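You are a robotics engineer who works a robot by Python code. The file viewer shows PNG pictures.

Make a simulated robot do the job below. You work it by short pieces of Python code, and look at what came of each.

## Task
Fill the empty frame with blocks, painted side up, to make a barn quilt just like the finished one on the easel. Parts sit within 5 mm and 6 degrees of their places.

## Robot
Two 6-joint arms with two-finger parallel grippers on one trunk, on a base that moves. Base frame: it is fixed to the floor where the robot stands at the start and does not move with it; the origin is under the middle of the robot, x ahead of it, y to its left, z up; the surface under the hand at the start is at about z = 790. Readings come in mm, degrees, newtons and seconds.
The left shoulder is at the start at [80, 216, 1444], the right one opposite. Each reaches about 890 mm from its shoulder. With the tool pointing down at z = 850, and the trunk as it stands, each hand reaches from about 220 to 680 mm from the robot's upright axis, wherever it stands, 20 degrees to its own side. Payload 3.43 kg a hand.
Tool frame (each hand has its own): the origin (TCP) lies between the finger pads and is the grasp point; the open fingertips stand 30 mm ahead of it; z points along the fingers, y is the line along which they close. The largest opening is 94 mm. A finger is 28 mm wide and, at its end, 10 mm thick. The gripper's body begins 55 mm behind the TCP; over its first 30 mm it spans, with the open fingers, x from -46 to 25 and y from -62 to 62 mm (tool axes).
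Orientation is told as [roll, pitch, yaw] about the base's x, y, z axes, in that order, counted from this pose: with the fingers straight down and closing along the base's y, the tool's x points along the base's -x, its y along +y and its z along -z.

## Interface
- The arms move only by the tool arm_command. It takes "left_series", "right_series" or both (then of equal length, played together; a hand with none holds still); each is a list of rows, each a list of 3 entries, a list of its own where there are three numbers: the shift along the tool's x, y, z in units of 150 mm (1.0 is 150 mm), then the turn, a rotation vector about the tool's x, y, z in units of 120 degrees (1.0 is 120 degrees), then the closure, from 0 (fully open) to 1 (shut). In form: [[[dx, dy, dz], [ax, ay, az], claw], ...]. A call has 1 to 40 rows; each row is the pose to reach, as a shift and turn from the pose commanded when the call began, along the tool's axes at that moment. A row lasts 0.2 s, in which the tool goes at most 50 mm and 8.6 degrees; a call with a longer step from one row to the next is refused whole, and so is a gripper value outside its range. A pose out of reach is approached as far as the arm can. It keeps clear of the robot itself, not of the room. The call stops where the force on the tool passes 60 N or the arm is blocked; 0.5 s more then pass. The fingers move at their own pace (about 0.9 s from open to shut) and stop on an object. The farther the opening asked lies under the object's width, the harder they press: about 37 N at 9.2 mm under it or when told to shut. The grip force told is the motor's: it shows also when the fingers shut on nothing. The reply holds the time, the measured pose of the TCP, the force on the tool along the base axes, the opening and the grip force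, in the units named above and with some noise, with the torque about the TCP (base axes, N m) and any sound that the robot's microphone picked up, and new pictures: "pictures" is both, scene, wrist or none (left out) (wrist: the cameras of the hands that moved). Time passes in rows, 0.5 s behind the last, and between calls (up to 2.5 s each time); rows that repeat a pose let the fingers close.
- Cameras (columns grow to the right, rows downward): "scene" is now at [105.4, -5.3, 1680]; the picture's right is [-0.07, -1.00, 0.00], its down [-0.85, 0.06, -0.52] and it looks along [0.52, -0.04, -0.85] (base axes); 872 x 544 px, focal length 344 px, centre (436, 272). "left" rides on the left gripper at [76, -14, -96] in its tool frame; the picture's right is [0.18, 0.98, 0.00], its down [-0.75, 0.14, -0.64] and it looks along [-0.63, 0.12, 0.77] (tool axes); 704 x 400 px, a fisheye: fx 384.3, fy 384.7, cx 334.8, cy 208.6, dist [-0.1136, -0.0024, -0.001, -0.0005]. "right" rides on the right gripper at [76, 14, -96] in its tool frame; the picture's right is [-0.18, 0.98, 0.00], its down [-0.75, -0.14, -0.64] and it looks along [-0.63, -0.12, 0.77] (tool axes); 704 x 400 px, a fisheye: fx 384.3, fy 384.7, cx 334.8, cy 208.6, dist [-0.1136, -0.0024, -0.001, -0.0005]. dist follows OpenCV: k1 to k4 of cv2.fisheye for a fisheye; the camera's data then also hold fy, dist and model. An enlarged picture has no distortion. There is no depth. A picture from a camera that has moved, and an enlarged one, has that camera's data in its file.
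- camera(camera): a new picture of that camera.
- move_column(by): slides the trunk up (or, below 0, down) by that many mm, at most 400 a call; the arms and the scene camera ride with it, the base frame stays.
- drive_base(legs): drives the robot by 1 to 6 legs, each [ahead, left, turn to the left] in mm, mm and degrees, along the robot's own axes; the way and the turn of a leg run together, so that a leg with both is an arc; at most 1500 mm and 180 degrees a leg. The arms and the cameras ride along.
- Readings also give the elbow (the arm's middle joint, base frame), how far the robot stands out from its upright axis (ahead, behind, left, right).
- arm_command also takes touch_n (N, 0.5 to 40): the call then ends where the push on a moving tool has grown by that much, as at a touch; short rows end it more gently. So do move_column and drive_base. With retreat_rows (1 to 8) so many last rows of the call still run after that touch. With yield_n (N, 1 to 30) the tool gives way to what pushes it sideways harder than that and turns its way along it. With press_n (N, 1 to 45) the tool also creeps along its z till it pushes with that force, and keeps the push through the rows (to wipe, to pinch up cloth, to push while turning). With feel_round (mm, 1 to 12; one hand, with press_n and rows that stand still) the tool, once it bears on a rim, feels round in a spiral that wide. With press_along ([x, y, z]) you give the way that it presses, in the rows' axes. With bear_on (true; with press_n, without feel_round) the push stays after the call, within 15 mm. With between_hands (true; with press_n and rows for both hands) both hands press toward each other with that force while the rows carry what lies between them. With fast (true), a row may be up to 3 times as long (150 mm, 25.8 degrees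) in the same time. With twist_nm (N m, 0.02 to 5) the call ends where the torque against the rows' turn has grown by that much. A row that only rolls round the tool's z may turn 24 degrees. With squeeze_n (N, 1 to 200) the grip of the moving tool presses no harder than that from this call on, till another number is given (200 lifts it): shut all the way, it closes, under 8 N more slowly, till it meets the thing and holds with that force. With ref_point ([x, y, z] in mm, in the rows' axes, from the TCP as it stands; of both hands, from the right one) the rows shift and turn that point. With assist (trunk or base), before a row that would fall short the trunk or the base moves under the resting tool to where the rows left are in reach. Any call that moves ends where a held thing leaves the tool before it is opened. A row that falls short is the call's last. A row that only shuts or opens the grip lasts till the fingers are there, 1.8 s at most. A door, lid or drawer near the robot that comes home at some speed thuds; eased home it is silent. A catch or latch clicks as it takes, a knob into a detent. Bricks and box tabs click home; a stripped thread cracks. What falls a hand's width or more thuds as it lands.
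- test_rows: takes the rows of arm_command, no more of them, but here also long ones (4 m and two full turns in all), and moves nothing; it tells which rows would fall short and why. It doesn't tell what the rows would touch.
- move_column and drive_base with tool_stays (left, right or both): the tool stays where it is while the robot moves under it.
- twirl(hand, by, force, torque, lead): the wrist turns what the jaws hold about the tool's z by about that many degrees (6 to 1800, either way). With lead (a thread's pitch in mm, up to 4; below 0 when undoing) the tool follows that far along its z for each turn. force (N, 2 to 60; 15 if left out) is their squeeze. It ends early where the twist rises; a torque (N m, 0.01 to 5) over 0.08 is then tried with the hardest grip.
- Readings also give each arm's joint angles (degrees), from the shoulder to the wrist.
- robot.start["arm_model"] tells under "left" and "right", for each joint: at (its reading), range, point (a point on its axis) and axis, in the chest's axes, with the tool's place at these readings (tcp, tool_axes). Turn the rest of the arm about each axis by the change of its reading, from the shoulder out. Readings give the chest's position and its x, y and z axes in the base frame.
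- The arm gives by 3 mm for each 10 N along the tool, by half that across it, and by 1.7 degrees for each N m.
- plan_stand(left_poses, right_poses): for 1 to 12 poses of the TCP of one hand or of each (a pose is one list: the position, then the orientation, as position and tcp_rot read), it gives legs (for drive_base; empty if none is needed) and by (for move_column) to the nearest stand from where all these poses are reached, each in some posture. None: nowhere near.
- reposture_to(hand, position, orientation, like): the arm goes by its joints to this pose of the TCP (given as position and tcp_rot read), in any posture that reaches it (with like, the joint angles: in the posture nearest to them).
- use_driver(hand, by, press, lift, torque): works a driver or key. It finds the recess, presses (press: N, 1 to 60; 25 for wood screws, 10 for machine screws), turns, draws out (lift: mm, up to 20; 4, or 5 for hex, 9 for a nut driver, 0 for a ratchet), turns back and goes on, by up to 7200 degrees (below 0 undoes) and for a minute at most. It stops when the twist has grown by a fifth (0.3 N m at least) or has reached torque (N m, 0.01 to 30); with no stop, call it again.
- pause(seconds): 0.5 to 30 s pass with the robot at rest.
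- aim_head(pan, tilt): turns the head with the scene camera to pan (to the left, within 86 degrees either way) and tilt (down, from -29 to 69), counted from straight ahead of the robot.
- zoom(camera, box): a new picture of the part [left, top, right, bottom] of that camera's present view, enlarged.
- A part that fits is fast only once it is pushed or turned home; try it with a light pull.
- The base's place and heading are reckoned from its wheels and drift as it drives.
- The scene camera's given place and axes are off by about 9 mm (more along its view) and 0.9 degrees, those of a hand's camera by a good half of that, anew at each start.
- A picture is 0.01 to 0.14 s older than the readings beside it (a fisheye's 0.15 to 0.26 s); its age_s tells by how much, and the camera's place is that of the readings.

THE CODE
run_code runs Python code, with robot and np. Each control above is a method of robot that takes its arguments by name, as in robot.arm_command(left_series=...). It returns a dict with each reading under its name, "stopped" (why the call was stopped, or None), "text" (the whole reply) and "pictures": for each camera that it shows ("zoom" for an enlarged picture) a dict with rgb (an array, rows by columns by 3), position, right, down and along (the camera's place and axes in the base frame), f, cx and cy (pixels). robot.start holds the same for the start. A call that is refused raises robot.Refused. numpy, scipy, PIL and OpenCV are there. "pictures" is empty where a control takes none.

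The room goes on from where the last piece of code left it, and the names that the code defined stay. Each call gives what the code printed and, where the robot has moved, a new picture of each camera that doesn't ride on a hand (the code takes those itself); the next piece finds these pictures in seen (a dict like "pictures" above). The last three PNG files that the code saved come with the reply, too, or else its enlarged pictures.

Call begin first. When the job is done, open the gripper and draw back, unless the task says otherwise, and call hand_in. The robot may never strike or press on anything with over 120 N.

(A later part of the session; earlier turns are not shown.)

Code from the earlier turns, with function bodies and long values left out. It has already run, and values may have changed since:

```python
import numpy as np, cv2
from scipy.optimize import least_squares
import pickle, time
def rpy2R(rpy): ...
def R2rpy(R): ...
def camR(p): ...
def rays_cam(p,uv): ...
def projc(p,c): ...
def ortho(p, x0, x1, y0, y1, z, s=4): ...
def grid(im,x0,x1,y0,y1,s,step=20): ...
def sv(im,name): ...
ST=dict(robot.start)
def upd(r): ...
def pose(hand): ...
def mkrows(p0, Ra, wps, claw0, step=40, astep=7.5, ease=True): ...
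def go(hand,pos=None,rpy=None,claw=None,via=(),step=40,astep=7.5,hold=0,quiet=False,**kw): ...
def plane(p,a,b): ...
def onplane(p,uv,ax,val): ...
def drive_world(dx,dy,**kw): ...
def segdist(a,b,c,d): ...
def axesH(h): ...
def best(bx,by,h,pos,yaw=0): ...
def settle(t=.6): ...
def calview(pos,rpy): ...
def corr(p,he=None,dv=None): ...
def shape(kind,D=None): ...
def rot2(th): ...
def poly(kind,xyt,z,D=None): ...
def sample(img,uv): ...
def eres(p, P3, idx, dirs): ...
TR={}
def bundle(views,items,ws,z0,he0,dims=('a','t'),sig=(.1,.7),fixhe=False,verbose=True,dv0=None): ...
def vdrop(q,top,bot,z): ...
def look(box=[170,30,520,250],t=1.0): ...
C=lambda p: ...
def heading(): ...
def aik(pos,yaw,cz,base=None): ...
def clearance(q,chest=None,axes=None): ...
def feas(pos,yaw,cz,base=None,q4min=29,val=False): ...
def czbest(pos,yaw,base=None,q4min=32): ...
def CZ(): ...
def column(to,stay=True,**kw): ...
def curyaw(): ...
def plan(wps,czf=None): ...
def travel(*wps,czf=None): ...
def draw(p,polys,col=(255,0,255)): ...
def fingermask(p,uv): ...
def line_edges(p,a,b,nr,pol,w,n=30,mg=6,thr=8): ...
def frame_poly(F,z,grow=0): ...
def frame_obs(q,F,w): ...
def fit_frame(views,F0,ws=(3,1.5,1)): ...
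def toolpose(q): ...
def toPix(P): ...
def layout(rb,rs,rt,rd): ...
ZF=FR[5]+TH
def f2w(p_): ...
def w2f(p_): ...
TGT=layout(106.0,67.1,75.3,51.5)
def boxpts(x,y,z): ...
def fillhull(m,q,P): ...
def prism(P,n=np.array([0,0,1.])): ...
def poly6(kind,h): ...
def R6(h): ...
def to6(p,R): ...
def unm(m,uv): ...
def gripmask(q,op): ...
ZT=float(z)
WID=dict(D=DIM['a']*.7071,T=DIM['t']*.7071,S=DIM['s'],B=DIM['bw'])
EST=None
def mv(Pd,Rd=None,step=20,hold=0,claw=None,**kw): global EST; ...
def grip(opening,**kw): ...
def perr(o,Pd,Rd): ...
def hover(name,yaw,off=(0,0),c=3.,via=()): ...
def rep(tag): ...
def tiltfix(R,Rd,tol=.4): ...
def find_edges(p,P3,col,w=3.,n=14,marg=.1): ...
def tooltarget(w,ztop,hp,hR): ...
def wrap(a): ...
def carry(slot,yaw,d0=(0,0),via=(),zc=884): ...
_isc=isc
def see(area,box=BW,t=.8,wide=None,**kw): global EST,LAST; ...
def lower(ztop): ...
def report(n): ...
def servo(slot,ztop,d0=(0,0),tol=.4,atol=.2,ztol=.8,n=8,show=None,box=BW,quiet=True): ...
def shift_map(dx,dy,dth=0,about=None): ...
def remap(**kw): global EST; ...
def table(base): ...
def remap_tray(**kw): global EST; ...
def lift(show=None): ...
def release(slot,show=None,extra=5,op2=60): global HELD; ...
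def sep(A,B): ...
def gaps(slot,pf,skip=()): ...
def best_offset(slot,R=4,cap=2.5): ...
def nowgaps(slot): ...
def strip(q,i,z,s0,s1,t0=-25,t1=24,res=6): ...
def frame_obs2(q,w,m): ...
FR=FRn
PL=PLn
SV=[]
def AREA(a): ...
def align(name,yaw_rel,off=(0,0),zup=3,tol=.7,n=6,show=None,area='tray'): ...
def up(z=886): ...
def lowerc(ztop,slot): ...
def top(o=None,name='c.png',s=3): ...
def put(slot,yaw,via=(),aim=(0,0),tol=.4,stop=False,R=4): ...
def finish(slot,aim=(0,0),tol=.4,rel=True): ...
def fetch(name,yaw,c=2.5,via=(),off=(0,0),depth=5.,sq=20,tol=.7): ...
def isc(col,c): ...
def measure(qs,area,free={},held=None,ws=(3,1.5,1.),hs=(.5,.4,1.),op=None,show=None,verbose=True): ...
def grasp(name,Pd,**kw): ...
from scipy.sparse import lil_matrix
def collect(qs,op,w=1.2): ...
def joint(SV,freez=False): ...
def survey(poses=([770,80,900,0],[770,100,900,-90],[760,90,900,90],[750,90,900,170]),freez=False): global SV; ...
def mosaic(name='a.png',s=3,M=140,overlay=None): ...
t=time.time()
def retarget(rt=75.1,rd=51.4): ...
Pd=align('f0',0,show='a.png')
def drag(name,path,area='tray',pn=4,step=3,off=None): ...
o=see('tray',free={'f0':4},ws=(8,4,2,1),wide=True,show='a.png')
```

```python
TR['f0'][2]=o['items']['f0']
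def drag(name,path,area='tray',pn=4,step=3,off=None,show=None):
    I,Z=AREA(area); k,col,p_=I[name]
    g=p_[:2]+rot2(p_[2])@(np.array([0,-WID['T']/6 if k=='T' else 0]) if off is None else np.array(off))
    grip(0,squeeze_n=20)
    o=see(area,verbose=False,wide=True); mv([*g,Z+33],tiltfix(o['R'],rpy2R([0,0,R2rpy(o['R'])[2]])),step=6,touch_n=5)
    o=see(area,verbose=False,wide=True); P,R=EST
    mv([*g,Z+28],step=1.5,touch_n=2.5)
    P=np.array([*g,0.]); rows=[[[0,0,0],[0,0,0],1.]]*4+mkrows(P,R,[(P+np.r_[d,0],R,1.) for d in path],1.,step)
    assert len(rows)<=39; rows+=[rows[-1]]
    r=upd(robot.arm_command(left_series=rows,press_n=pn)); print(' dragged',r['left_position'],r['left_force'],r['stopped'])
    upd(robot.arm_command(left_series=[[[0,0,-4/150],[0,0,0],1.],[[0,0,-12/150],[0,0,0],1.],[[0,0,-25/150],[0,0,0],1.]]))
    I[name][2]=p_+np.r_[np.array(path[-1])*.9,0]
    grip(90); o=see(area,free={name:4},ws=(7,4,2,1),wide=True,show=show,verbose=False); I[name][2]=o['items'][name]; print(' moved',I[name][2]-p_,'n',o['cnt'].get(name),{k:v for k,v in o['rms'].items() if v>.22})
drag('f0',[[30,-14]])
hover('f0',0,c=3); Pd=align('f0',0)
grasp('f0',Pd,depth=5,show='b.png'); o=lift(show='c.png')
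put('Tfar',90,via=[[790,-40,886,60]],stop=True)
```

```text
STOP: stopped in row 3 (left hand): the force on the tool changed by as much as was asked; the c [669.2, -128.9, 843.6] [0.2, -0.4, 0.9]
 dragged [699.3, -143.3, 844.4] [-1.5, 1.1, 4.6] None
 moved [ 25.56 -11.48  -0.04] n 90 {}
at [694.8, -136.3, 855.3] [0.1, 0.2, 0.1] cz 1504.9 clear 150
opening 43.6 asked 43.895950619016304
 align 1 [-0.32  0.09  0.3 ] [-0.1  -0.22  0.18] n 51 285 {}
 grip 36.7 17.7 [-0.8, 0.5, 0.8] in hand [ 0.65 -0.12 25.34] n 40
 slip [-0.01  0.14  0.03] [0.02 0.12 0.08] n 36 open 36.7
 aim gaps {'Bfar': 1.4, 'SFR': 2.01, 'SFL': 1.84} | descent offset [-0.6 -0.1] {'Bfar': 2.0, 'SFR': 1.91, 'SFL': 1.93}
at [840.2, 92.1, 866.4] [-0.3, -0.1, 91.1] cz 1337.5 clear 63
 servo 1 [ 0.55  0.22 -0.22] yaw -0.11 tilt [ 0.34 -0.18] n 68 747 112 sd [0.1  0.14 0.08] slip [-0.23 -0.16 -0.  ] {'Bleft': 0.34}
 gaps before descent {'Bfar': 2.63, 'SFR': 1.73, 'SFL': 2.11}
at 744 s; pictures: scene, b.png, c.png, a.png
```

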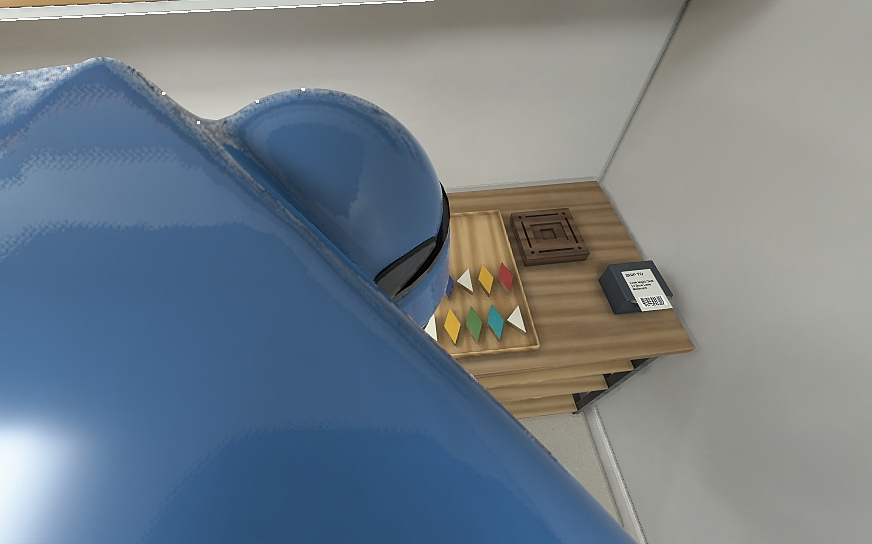

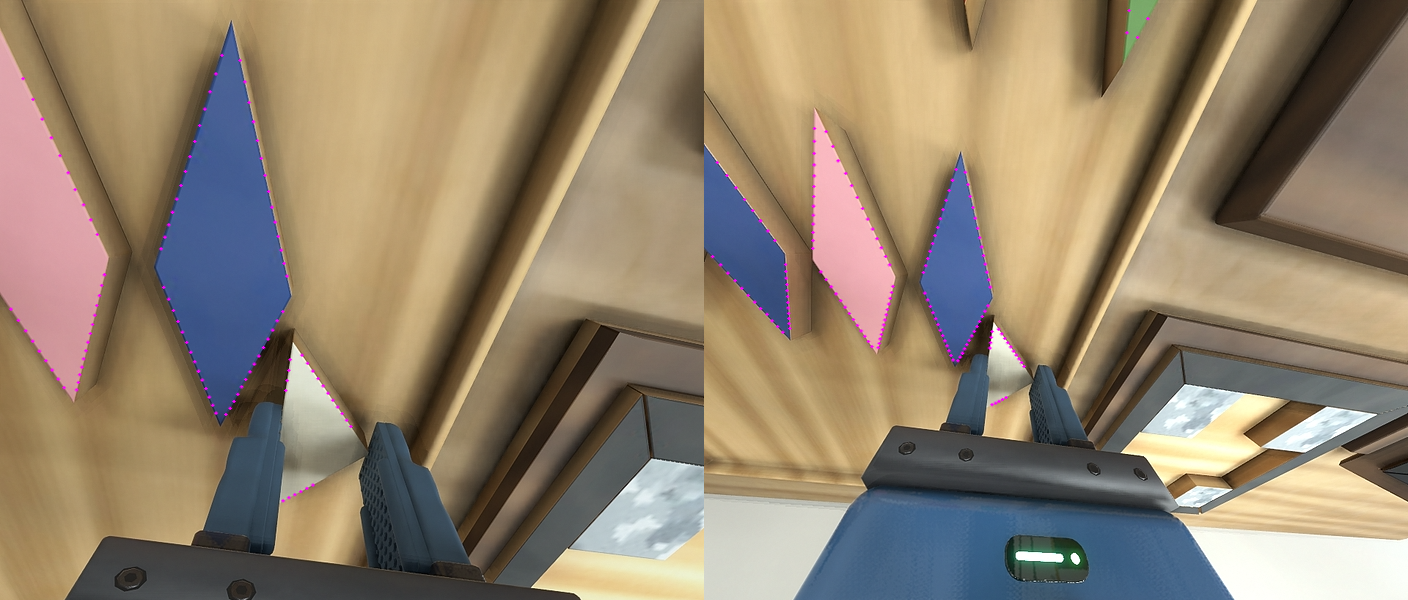

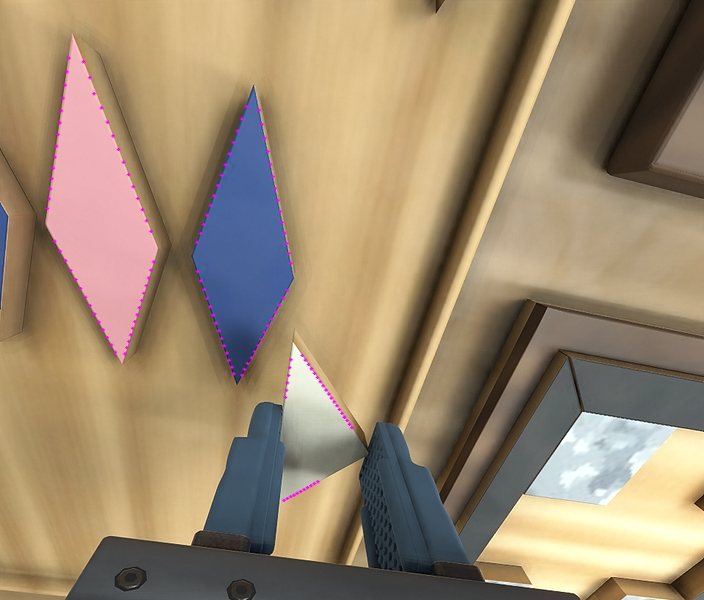

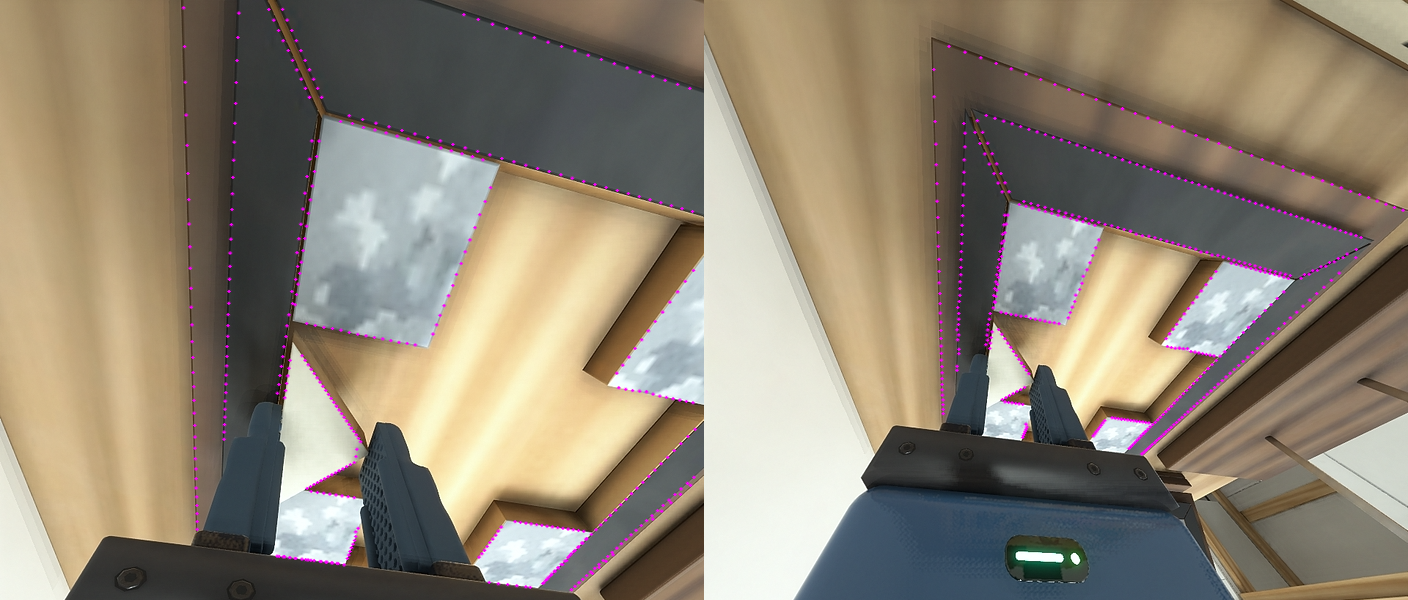

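```python
def isc(col,c):
    r,g,b=[c[...,i].astype(float) for i in range(3)]
    if col=='dark': return (r+g+b<450)&(g-r>-6)&(g-r<15)&(abs(b-g)<13)
    if col=='tin': return (r+g+b>170)&(b>.98*r)&(b<1.3*r)
    if col=='white': return (r+g+b>270)&(b>.83*r)&(b<1.015*r)&(g>.94*r)
    return _isc(col,c)
finish('Tfar',aim=(.4,0))
def overtray(name,yaw,via=(),z=42):
    g=TR[name][2][:2]; travel(*via,[*g,ZT+z,yaw],czf=czbest([*(g+[40,0]),ZT+22],yaw,q4min=36))
overtray('f4',0,via=[up(),[760,-100,890,30],[660,-300,890,0]])
drag('f4',[[20,-3],[90,-4]],show='c.png')
```

```text
servo 3 [ 0.14 -0.38 -0.34] yaw -0.18 tilt [ 0.3  -0.17] n 76 640 93 sd [0.1  0.14 0.09] slip [-0.21 -0.13 -0.  ] {}
 gaps {'Bfar': 1.19, 'SFR': 2.45, 'SFL': 1.39} F [-0.3, -0.5, 0.5]
 open 42.9 []
 meas dv [ 0.09  0.02  0.09 -0.78 -0.08 -1.64] sd [0.09 0.15 0.07] n 1023 97 med 0.10  
Tfar vs aim [0.47 0.32] 0.14 deg | vs nominal 1.3 mm n 66 sd [0.07 0.13 0.18] rms 0.04
at [644.6, -331.7, 856.4] [0.2, 0.0, 0.2] cz 1504.5 clear 244
  STOP: stopped in row 4 (left hand): the force on the tool changed by as much as was asked; the c [643.4, -339.4, 844.3] [0.1, 0.0, 0.8]
 dragged [732.3, -344.1, 844.6] [-0.2, -0.9, 4.1] None
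 moved [72.4  -3.33 -0.92] n 90 {}
at 782 s; pictures: scene, a.png, b.png, c.png
```

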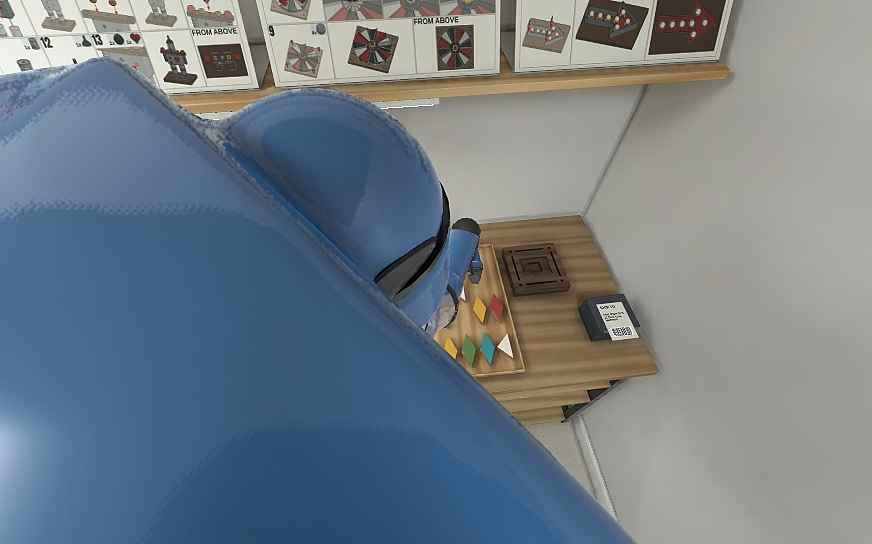

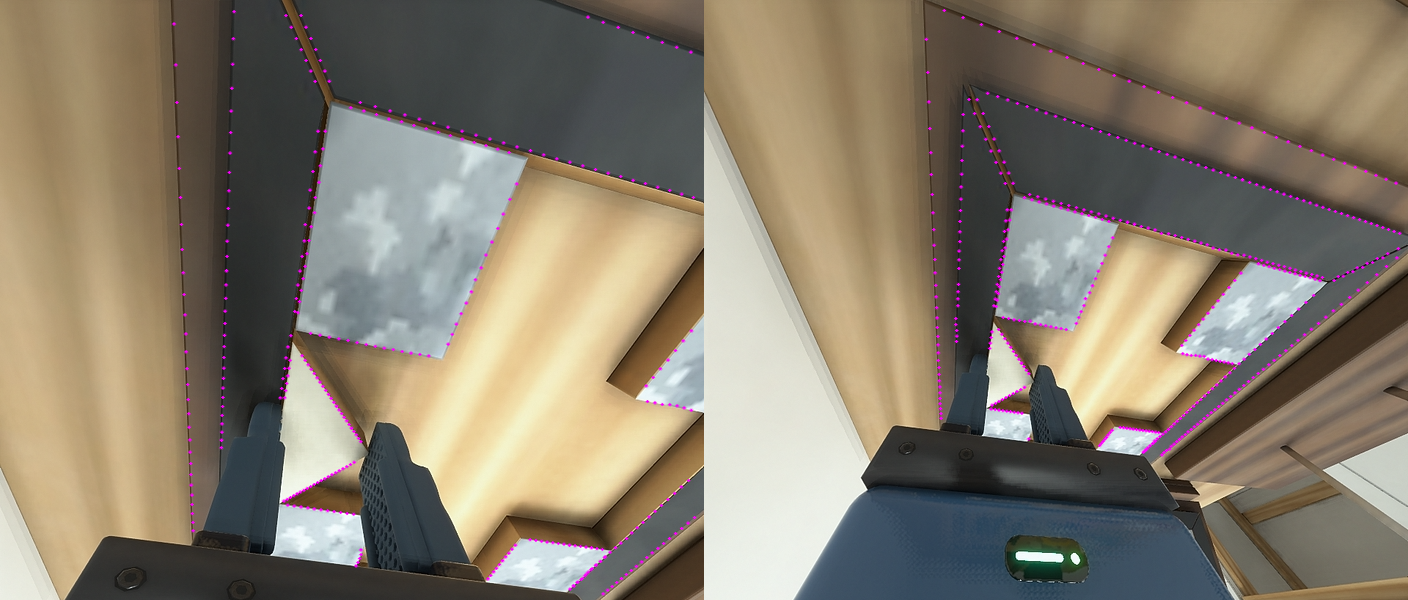

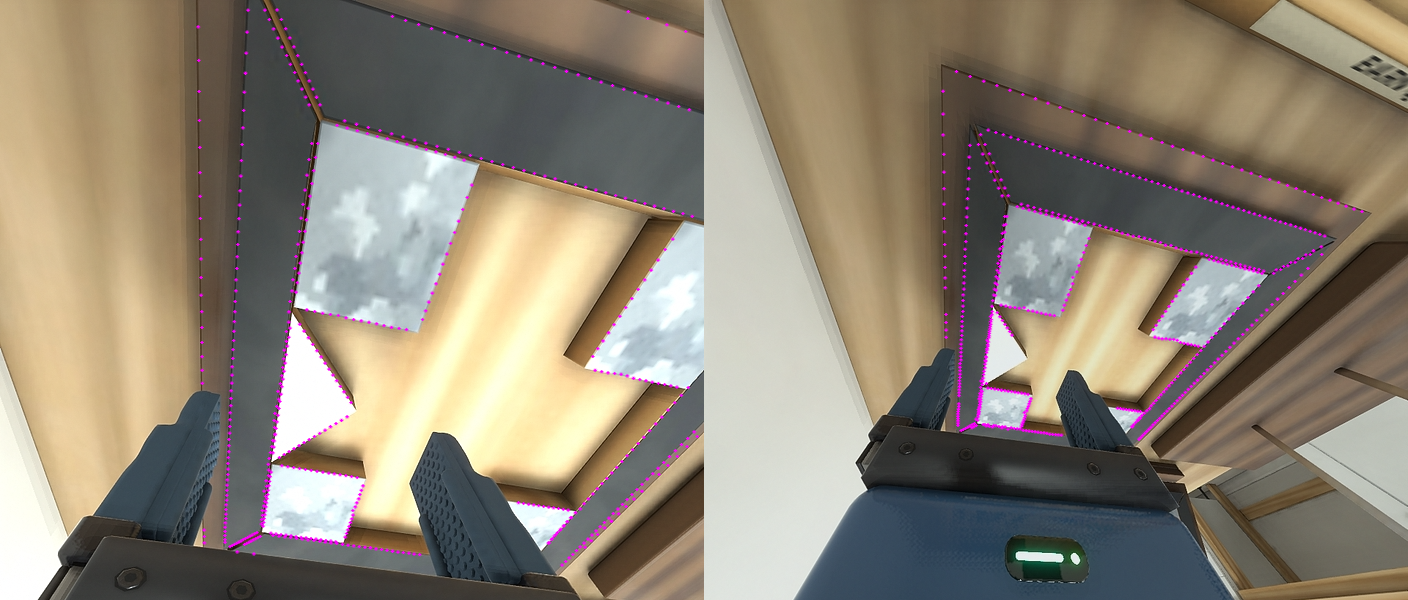

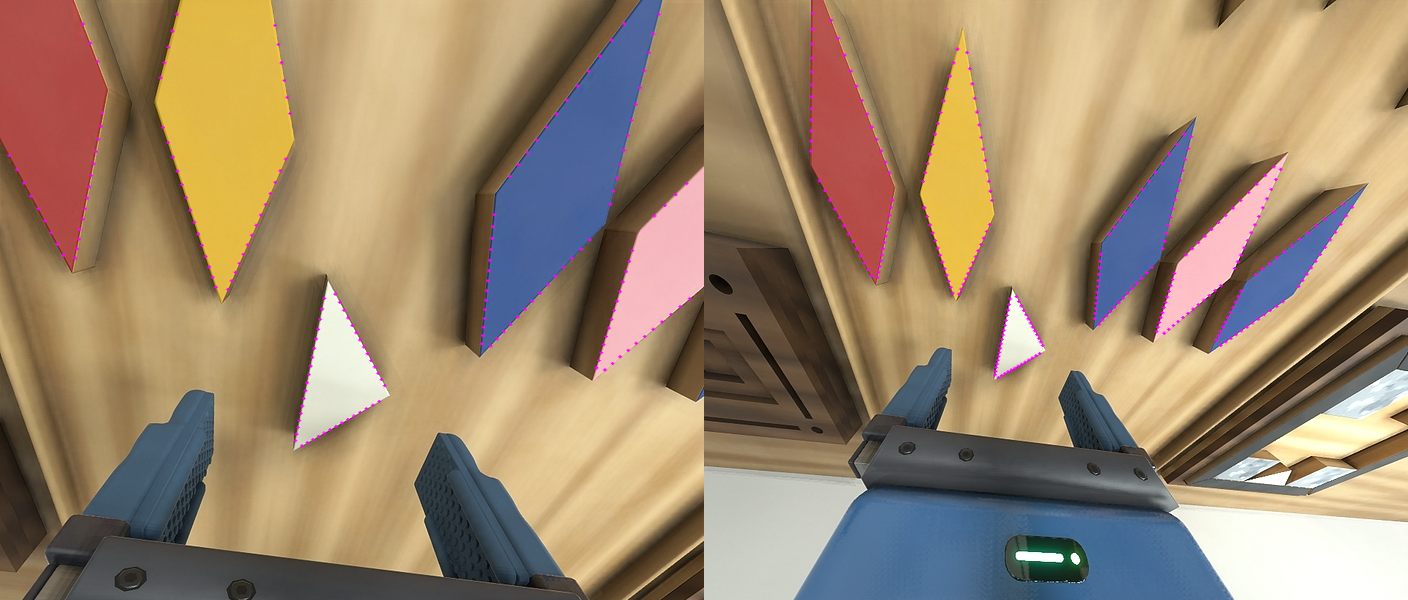

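```python
fetch('f4',0,c=3)
put('Tleft',181,via=[[780,-100,886,60],[770,90,886,181]],aim=(0,.1))
overtray('n2',0,via=[up(),[760,60,890,100],[700,-150,890,0],[540,-225,890,0]])
drag('n2',[[34,-4]],show='c.png')
```

```text
at [715.4, -336.8, 856.7] [-0.2, 0.1, -0.2] cz 1503.9 clear 255
opening 43.5 asked 43.895950619016304
 align 1 [0.62 0.29 0.11] [ 0.19 -0.1  -0.06] n 79 484 {}
 grip 37.0 18.1 [-0.8, -0.3, 0.7] in hand [-0.68 -0.18 24.25] n 52
 slip [-0.18  0.17  0.04] [0.   0.18 0.22] n 49 open 37.0
 aim gaps {'Bleft': 0.56, 'SFL': 2.0, 'SNL': 2.12} | descent offset [-0.1 -1.5] {'Bleft': 2.06, 'SFL': 2.1, 'SNL': 2.01}
at [765.5, 164.9, 868.7] [0.0, -0.1, -178.6] cz 1392.3 clear 34
 servo 1 [0.13 0.09 1.  ] yaw -0.18 tilt [ 0.12 -0.04] n 71 825 109 sd [0.1  0.13 0.09] slip [-0.1  -0.32  0.  ] {'Bnear': 2.21}
 gaps before descent {'Bleft': 2.27, 'SFL': 2.3, 'SNL': 1.82}
 servo 2 [ 0.07 -0.3   0.3 ] yaw -0.06 tilt [ 0.1  -0.04] n 60 715 96 sd [0.09 0.13 0.09] slip [ 0.03 -0.22  0.  ] {}
 gaps {'Bleft': 0.2, 'SFL': 2.09, 'SNL': 2.03} F [0.3, 0.3, -0.4]
 open 43.0 []
 meas dv [ 0.16 -0.07 -0.02 -0.44 -0.94 -1.5 ] sd [0.09 0.14 0.07] n 1102 93 med 0.09 off:{'Bnear': 0.25} 
Tleft vs aim [-0.01 -0.54] -0.16 deg | vs nominal 0.6 mm n 80 sd [0.11 0.07 0.19] rms 0.06
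clock: 821.5
left_position: [547.9, -219.6, 892.2]
left_tcp_rot: [-0.1, 0.1, 0.2]
left_force: [0.9, -0.1, -0.5]
left_torque: [-0.03, 0.02, 0.0]
left_opening: 84.4
left_gripper_force: 0.0
left_joint angles: [53.5, -13.0, 0.0, 121.7, 0.1, -108.8, 12.9]
left_elbow: [244.6, -150.0, 1027.7]
left hand out of reach, approached as far as the arm can: row 32 (row 32: the arm would meet the robot's body; short by 9.0 mm and 0.0 degrees)
right_position: [-124.0, -601.5, 870.8]
right_tcp_rot: [-3.2, -12.3, -5.2]
right_force: [0.0, 0.4, -0.4]
right_torque: [-0.02, -0.03, 0.01]
right_opening: 94.1
right_gripper_force: 0.2
right_joint angles: [37.5, -15.3, 0.0, 118.7, 12.9, -101.7, -95.2]
right_elbow: [-92.3, -277.2, 1032.4]
left joints allow a turn about the tool's z of: [180.0, -160.0]
trunk travel left (down, up): [-723.0, 117.0]
robot x, y, heading: [57.4, -174.6, -66.1]
stands out: [377.0, 404.0, 484.0, 442.0]
chest position: [57.6, -173.3, 1392.3]
chest axes: [[0.404, -0.9148, -0.0001], [0.9148, 0.404, -0.0002], [0.0003, 0.0, 1.0]]
head pan, tilt: [59.9, 54.9]
Traceback (most recent call last):
  File "code74", line 4, in <module>
    overtray('n2',0,via=[up(),[760,60,890,100],[700,-150,890,0],[540,-225,890,0]])
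    ~~~~~~~~^^^^^^^^^^^^^^^^^^^^^^^^^^^^^^^^^^^^^^^^^^^^^^^^^^^^^^^^^^^^^^^^^^^^^^
  File "code73", line 10, in overtray
    g=TR[name][2][:2]; travel(*via,[*g,ZT+z,yaw],czf=czbest([*(g+[40,0]),ZT+22],yaw,q4min=36))
                       ~~~~~~^^^^^^^^^^^^^^^^^^^^^^^^^^^^^^^^^^^^^^^^^^^^^^^^^^^^^^^^^^^^^^^^^
  File "code26", line 74, in travel
    ss=s[o:o+34]; r=go('left',ss[-1][:3],[0,0,ss[-1][3]],via=[(w[:3],[0,0,w[3]]) for w in ss[:-1]],quiet=True,step=45,astep=8.3)
                    ~~^^^^^^^^^^^^^^^^^^^^^^^^^^^^^^^^^^^^^^^^^^^^^^^^^^^^^^^^^^^^^^^^^^^^^^^^^^^^^^^^^^^^^^^^^^^^^^^^^^^^^^^^^^
  File "code9", line 16, in go
    print(r['text']); raise RuntimeError('fell short %.1f'%err)
                      ^^^^^^^^^^^^^^^^^^^^^^^^^^^^^^^^^^^^^^^^^
RuntimeError: fell short 48.3
at 822 s; pictures: scene, c.png, a.png, b.png
```

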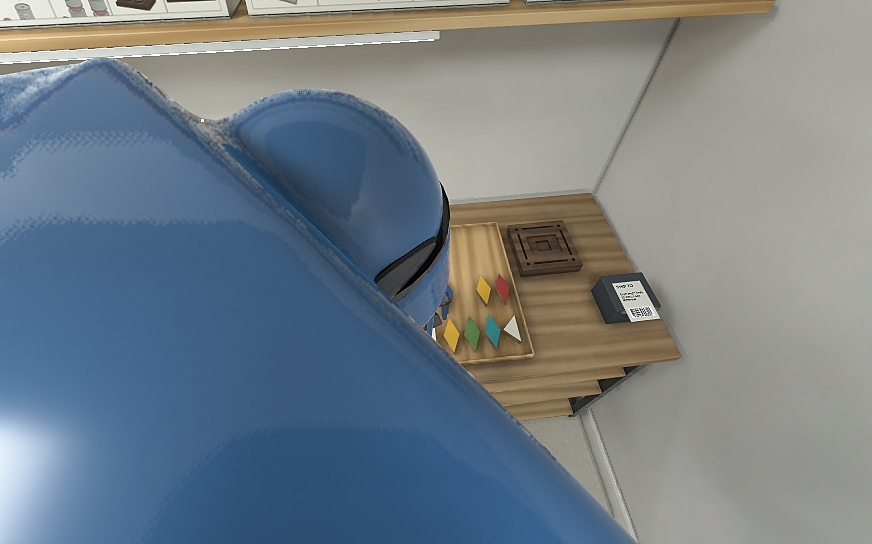

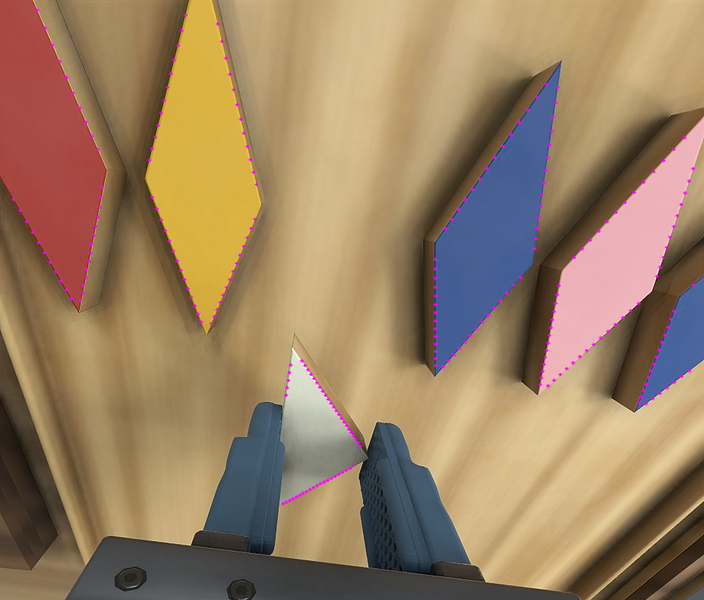

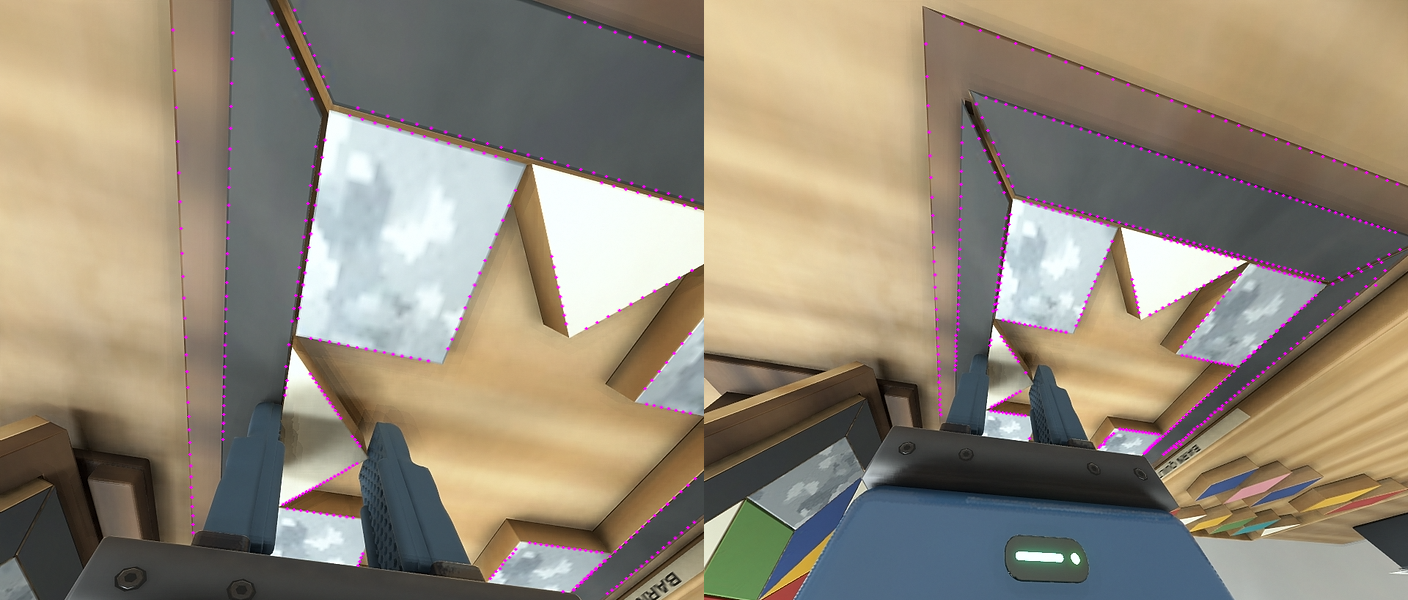

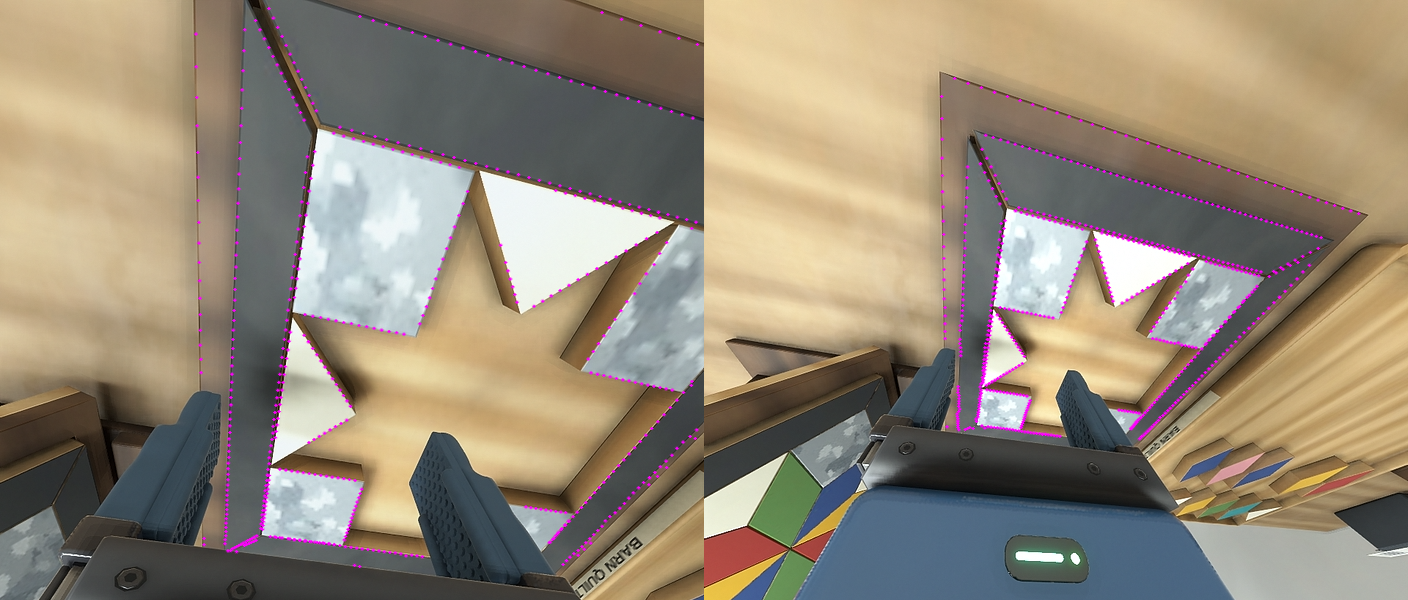

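```python
column(1506)
P,R=pose('left')
for n,yaw in (('n0',22),('n1',22),('n2',0),('n3',22),('n4',22)):
    g=TR[n][2][:2]; rows=mkrows(P,R,[(np.r_[g,860],rpy2R([0,0,yaw]),.1),(np.r_[g,838],rpy2R([0,0,yaw]),.1)],.1,10)[:40]
    r=robot.test_rows(left_series=rows); print(n,aik([*g,838],yaw,1506).round(),r['text'][:260].replace('\n',' | '))
def table(base,names):
    out={}
    for n in names:
        w=f2w(TGT[n][2]); cz=czbest([*w[:2],850],0,base,q4min=32)
        out[n]=None if cz is None else (cz,min(round(feas([*w[:2],zz],0,cz,base,val=True)) for zz in (850,870)))
    return out
for base in ((20,-174,-66.1),(0,-174,-66.1),(-15,-174,-66.1),(0,-130,-66.1)):
    print(base,table(base,[n for n in TGT if n not in PL]),[round(aik([*TR[n][2][:2],838],0,1506,base)[1]) for n in ('n0','n1','n2','n3')])
```

```text
column: None 1392.3 1506
n0 [ 75. -17.   0.  94.   0. -77.  13.] left hand would fall short: row 1, 2, 3, 4, 5, 6, 7, 8, 9, 10, 11, 12, 13, 14 (row 1: the arm would meet the robot's body; short by 10.0 mm and 2.0 degrees; no clear posture reaches the last pose from here; it does with the base -100.0 mm ahead and 0.0 to the 
n1 [ 62. -17.   0.  95.   0. -77.  26.] left hand would fall short: row 1, 2, 3, 4, 5, 6, 7, 8, 9, 10 (row 1: the arm would meet the robot's body; short by 9.0 mm and 3.0 degrees; no clear posture reaches the last pose from here; it does with the base -100.0 mm ahead and 0.0 to the left; it does wit
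n2 [ 50. -16.   0.  94.   0. -78.  16.] left hand would fall short: row 1, 2, 3, 4, 5, 6, 7, 8 (row 1: the arm would meet the robot's body; short by 9.0 mm and 0.0 degrees; no clear posture reaches the last pose from here; it does with the base -71.0 mm ahead and 71.0 to the left; it does with the t
n3 [ 38. -12.   0.  91.   0. -78.  51.] left hand would fall short: row 1, 2, 3, 4, 5, 6, 7, 8, 9, 10, 11 (row 1: the arm would meet the robot's body; short by 10.0 mm and 3.0 degrees; another posture of the arm reaches the last pose; with assist the robot looks for a place from which the rows are i
n4 [ 28.  -8.   0.  87.   0. -79.  60.] every row is in reach
(20, -174, -66.1) {'Tnear': (1498, 48), 'Tright': (1450, 84), 'D0': (1306, 37), 'D1': (1334, 27), 'D2': (1402, 29), 'D3': (1458, 45), 'D4': (1478, 58), 'D5': (1462, 72), 'D6': (1406, 69), 'D7': (1342, 58)} [-11, -12, -10, -7]
(0, -174, -66.1) {'Tnear': (1478, 42), 'Tright': (1422, 76), 'D0': (1258, 24), 'D1': (1294, 14), 'D2': (1370, 18), 'D3': (1434, 36), 'D4': (1458, 54), 'D5': (1434, 62), 'D6': (1374, 61), 'D7': (1298, 46)} [-8, -8, -7, -4]
(-15, -174, -66.1) {'Tnear': (1462, 38), 'Tright': (1398, 69), 'D0': (1206, 11), 'D1': (1258, 3), 'D2': (1346, 11), 'D3': (1414, 29), 'D4': (1438, 47), 'D5': (1414, 56), 'D6': (1350, 56), 'D7': (1258, 37)} [-6, -6, -5, -2]
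(0, -130, -66.1) {'Tnear': (1502, 45), 'Tright': (1438, 66), 'D0': (1306, 24), 'D1': (1338, 18), 'D2': (1406, 24), 'D3': (1462, 41), 'D4': (1478, 51), 'D5': (1454, 56), 'D6': (1398, 54), 'D7': (1334, 41)} [-9, -8, -5, -1]
at 822 s; pictures: scene
```

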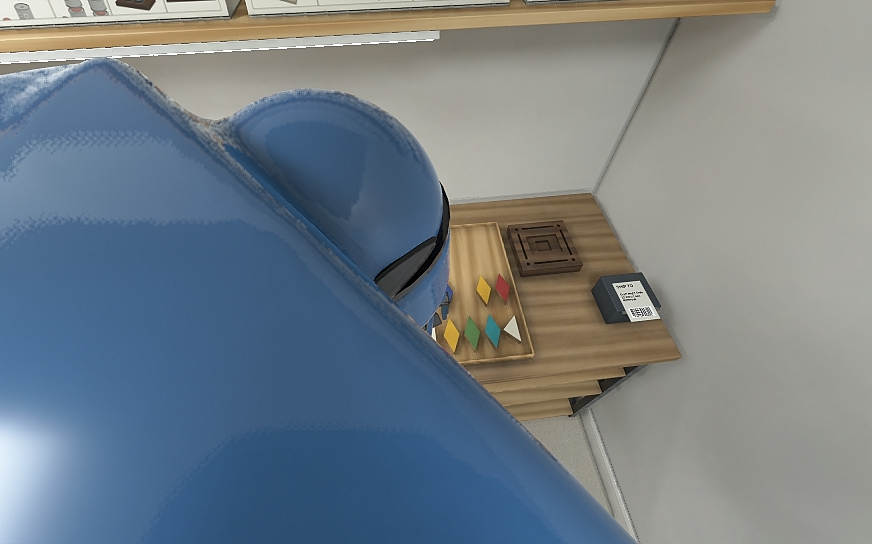

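```python
go('left',[600,-225,892],[0,0,0]); column(1506); print(CZ(),ST['left_position'])
P,R=pose('left')
for n,yaw in (('n0',22),('n1',22),('n2',0),('n3',22),('n4',22)):
    g=TR[n][2][:2]; out=[]
    for dx in (0,15,30,45,60):
        rows=mkrows(P,R,[(np.r_[g+[dx,0],838],rpy2R([0,0,yaw]),.1)],.1,30)
        r=robot.test_rows(left_series=rows); out.append((dx,round(aik([*(g+[dx,0]),838],yaw,1506)[1]),'ok' if 'every row' in r['text'] else 'no'))
    print(n,out)
```

```text
left [601.5, -224.9, 891.1] [-0.1, 0.1, 0.2] F [-0.4, 0.2, 0.1] open 84.4 stop None
1505.3 [601.8, -225.8, 890.7]
n0 [(0, -17, 'no'), (15, -15, 'no'), (30, -12, 'ok'), (45, -10, 'ok'), (60, -8, 'ok')]
n1 [(0, -17, 'no'), (15, -15, 'no'), (30, -13, 'ok'), (45, -11, 'ok'), (60, -8, 'ok')]
n2 [(0, -16, 'no'), (15, -14, 'no'), (30, -12, 'ok'), (45, -9, 'ok'), (60, -7, 'ok')]
n3 [(0, -13, 'ok'), (15, -11, 'ok'), (30, -9, 'ok'), (45, -6, 'ok'), (60, -4, 'ok')]
n4 [(0, -8, 'ok'), (15, -6, 'ok'), (30, -4, 'ok'), (45, -2, 'ok'), (60, 0, 'ok')]
at 825 s; pictures: scene
```

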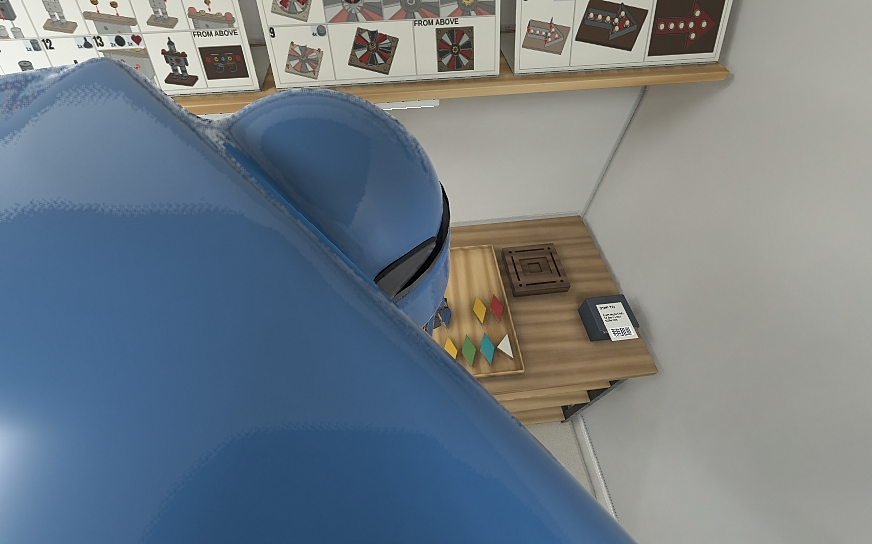

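```python
_feas=feas
def feas(pos,yaw,cz,base=None,q4min=29,val=False):
    q=aik(pos,yaw,cz,base)
    if q is not None and q[1]<-11.5: return -998 if val else False
    return _feas(pos,yaw,cz,base,q4min,val)
travel([650,-280,890,0])
r=drive_world(-58,15); print(ST['chest position'],heading())
o=remap_tray(show='a.png'); print(table(None,[n for n in TGT if n not in PL]))
overtray('n2',0)
drag('n2',[[34,-4]],show='c.png')
```

```text
at [649.2, -279.5, 889.5] [0.0, 0.2, -0.3] cz 1505.3 clear 224
None [2.1, -156.9, -66.4] [590.6, -263.8, 892.1] [0.0, -0.1, -0.4]
[-1.9, -157.2, 1505.7] -66.19051038773402
 meas dv [ 0.01 -0.08 -0.07  0.19  1.33 -1.6 ] sd [0.08 0.11 0.07] n 975 0 med 0.08  
drift [2.81 0.53 0.06] [array([523.44, 123.51]), array([523.49,  44.51])]
{'Tnear': (1486, 42), 'Tright': (1430, 74), 'D0': (1278, 24), 'D1': (1314, 17), 'D2': (1386, 21), 'D3': (1442, 35), 'D4': (1466, 53), 'D5': (1446, 63), 'D6': (1386, 60), 'D7': (1314, 45)}
at [515.8, -223.4, 856.8] [0.0, 0.1, 0.2] cz 1506.0 clear 173
  STOP: stopped in row 3 (left hand): the force on the tool changed by as much as was asked; the c [518.8, -230.7, 844.0] [0.7, 0.5, 1.0]
 dragged [551.7, -235.0, 843.7] [-1.1, -0.5, 3.8] None
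 moved [28.91 -3.56  0.19] n 90 {}
at 846 s; pictures: scene, a.png, c.png
```

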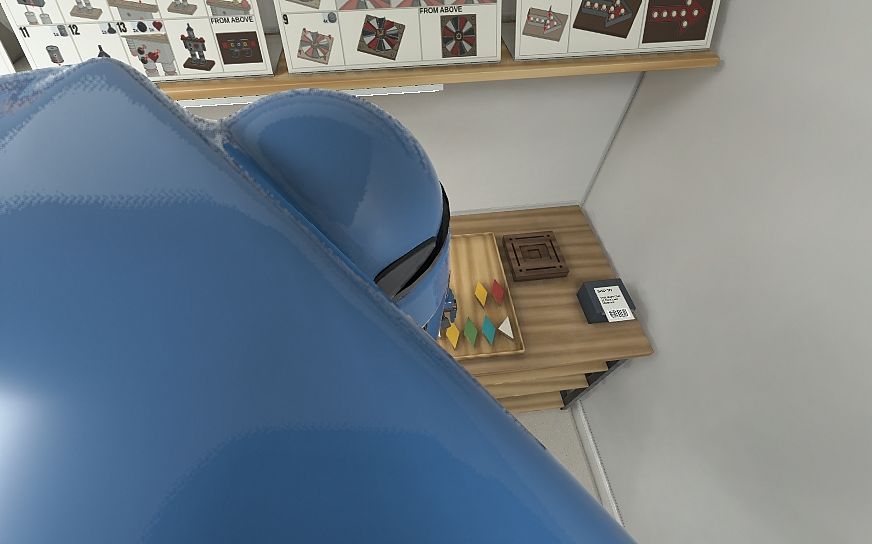

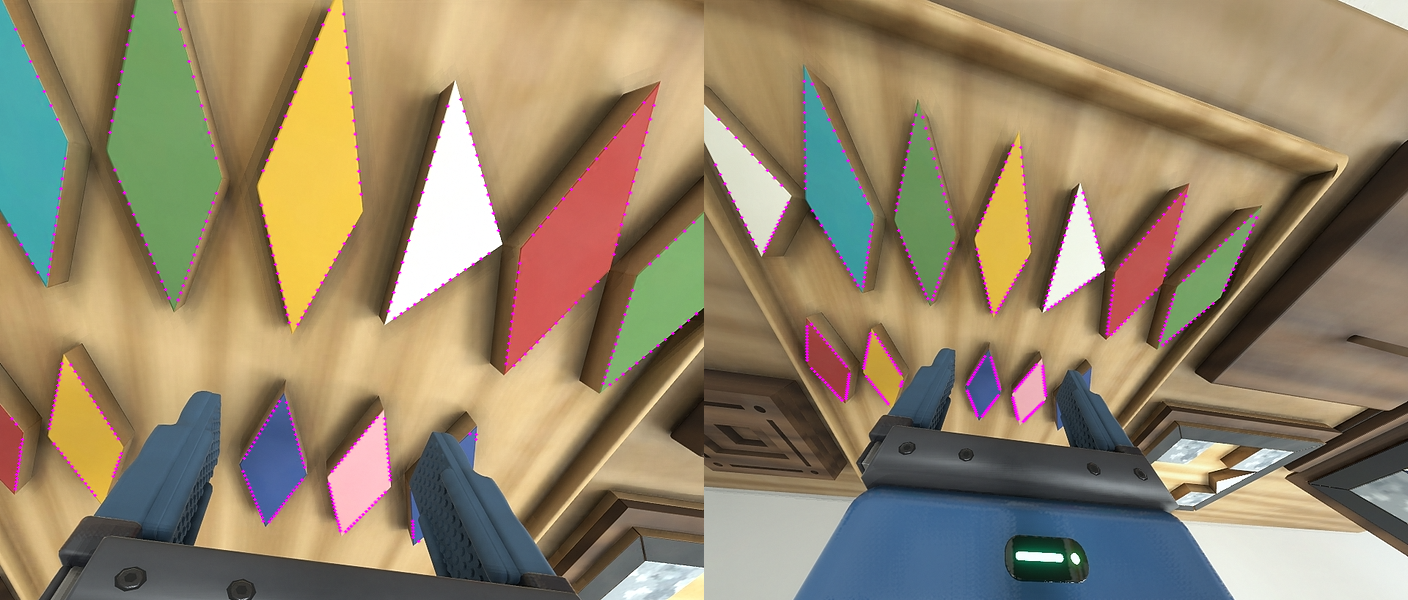

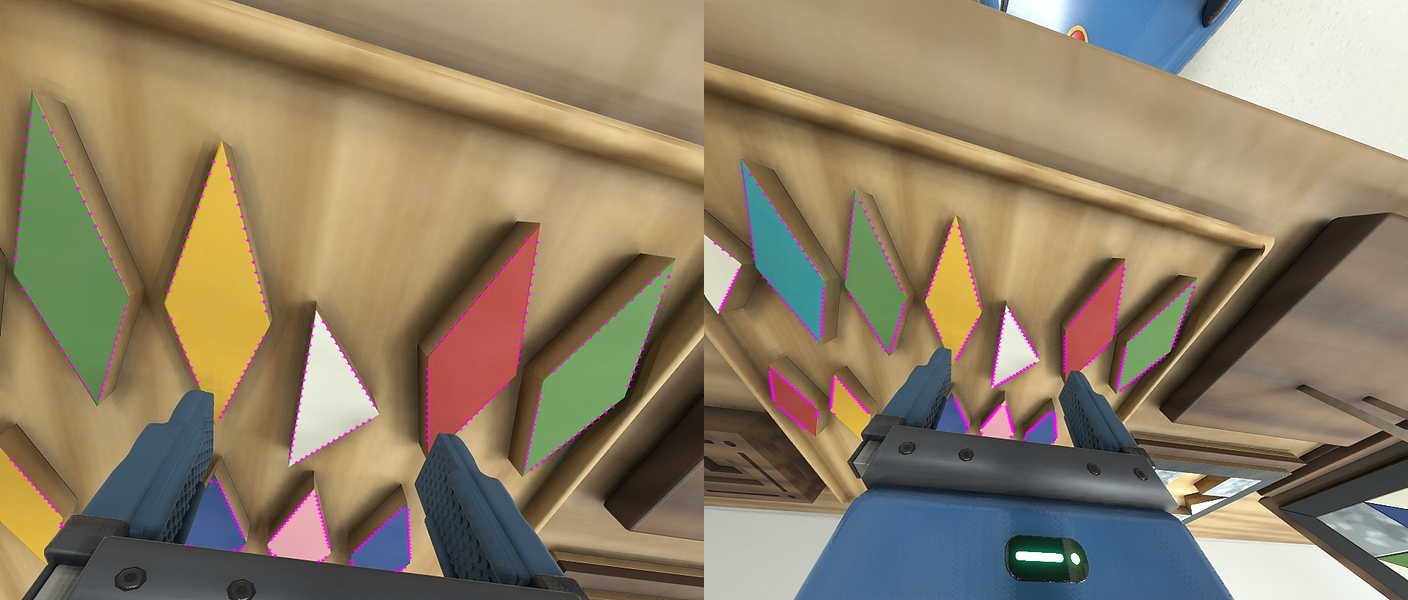

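```python
def fgap(name,yaw,off=(0,0),c=2.5):
    k,col,p_=TR[name]; g=p_[:2]+rot2(p_[2])@np.array(off,float); w=WID[k]/2+c; out={}
    for s in (1,-1):
        y0,y1=sorted([s*w,s*(w+10)]); A=np.array([[14,y0],[14,y1],[-14,y1],[-14,y0]])@rot2(yaw).T+g
        for n in TR:
            if n!=name:
                d=sep(A,poly(TR[n][0],TR[n][2],0)[:,:2])
                if d<8: out[n]=round(float(d),1)
        out['y%d'%s]=(round(A[:,1].min()),round(A[:,1].max()))
    return out
print(fgap('n2',0))
fetch('n2',0,c=2.5)
put('Tnear',-89,via=[[680,-120,886,-30],[750,40,886,-89]])
overtray('n6',0,via=[up(),[750,20,890,-60],[680,-200,890,0]]); grip(90)
o=see('tray',wide=True); sv(grid(ortho(o['qs'][1],430,720,-520,-300,812,3),430,720,-520,-300,3,10),'c.png'); print(TR['n6'],TR['f6'])
```

```text
{'n1': 5.4, 'y1': (-206, -196), 'y-1': (-259, -249)}
at [549.2, -227.1, 855.8] [-0.1, -0.2, -0.3] cz 1505.6 clear 178
opening 42.7 asked 42.895950619016304
 align 3 [ 0.26 -0.14 -0.02] [-0.03  0.06  0.41] n 72 533 {}
 grip 36.9 17.5 [0.4, 0.0, 0.7] in hand [-0.4  -0.18 24.55] n 51
 slip [-0.12  0.19  0.05] [0.07 0.13 0.2 ] n 47 open 36.9
 aim gaps {'Bnear': 0.36, 'SNR': 1.94, 'SNL': 1.8} | descent offset [ 1.5 -0.1] {'Bnear': 1.86, 'SNR': 1.83, 'SNL': 1.91}
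at [692.6, 91.6, 870.0] [-0.1, 0.2, -89.2] cz 1477.1 clear 39
 servo 1 [-0.1  -0.19  0.99] yaw 0.15 tilt [0.36 0.07] n 70 736 84 sd [0.12 0.16 0.1 ] slip [ 0.06 -0.3   0.  ] {'SNR': 0.31}
 gaps before descent {'Bnear': 1.87, 'SNR': 2.07, 'SNL': 1.67}
 servo 2 [0.32 0.16 0.58] yaw 0.03 tilt [0.28 0.16] n 73 798 79 sd [0.1  0.14 0.1 ] slip [ 0.07 -0.26  0.  ] {}
 gaps {'Bnear': 0.02, 'SNR': 1.79, 'SNL': 1.95} F [0.0, -0.7, 0.1]
 open 42.9 []
 meas dv [-0.05  0.15  0.05  0.49 -0.23 -0.79] sd [0.1  0.16 0.08] n 1027 82 med 0.15 off:{'Bright': 0.65, 'SNR': 0.21} 
Tnear vs aim [-0.16 -0.45] 0.01 deg | vs nominal 2.1 mm n 22 sd [0.2  0.49 0.42] rms 0.04
at [517.4, -440.1, 856.2] [0.3, 0.1, 0.0] cz 1505.2 clear 308
 meas dv [-0.04  0.04  0.05  1.99  1.88  1.41] sd [0.16 0.19 0.2 ] n 351 0 med 0.09  
['T', 'white', array([ 519.15, -439.03,   -0.06])] ['D', 'red', array([ 646.94, -445.41,   -0.04])]
at 889 s; pictures: scene, a.png, b.png, c.png
```

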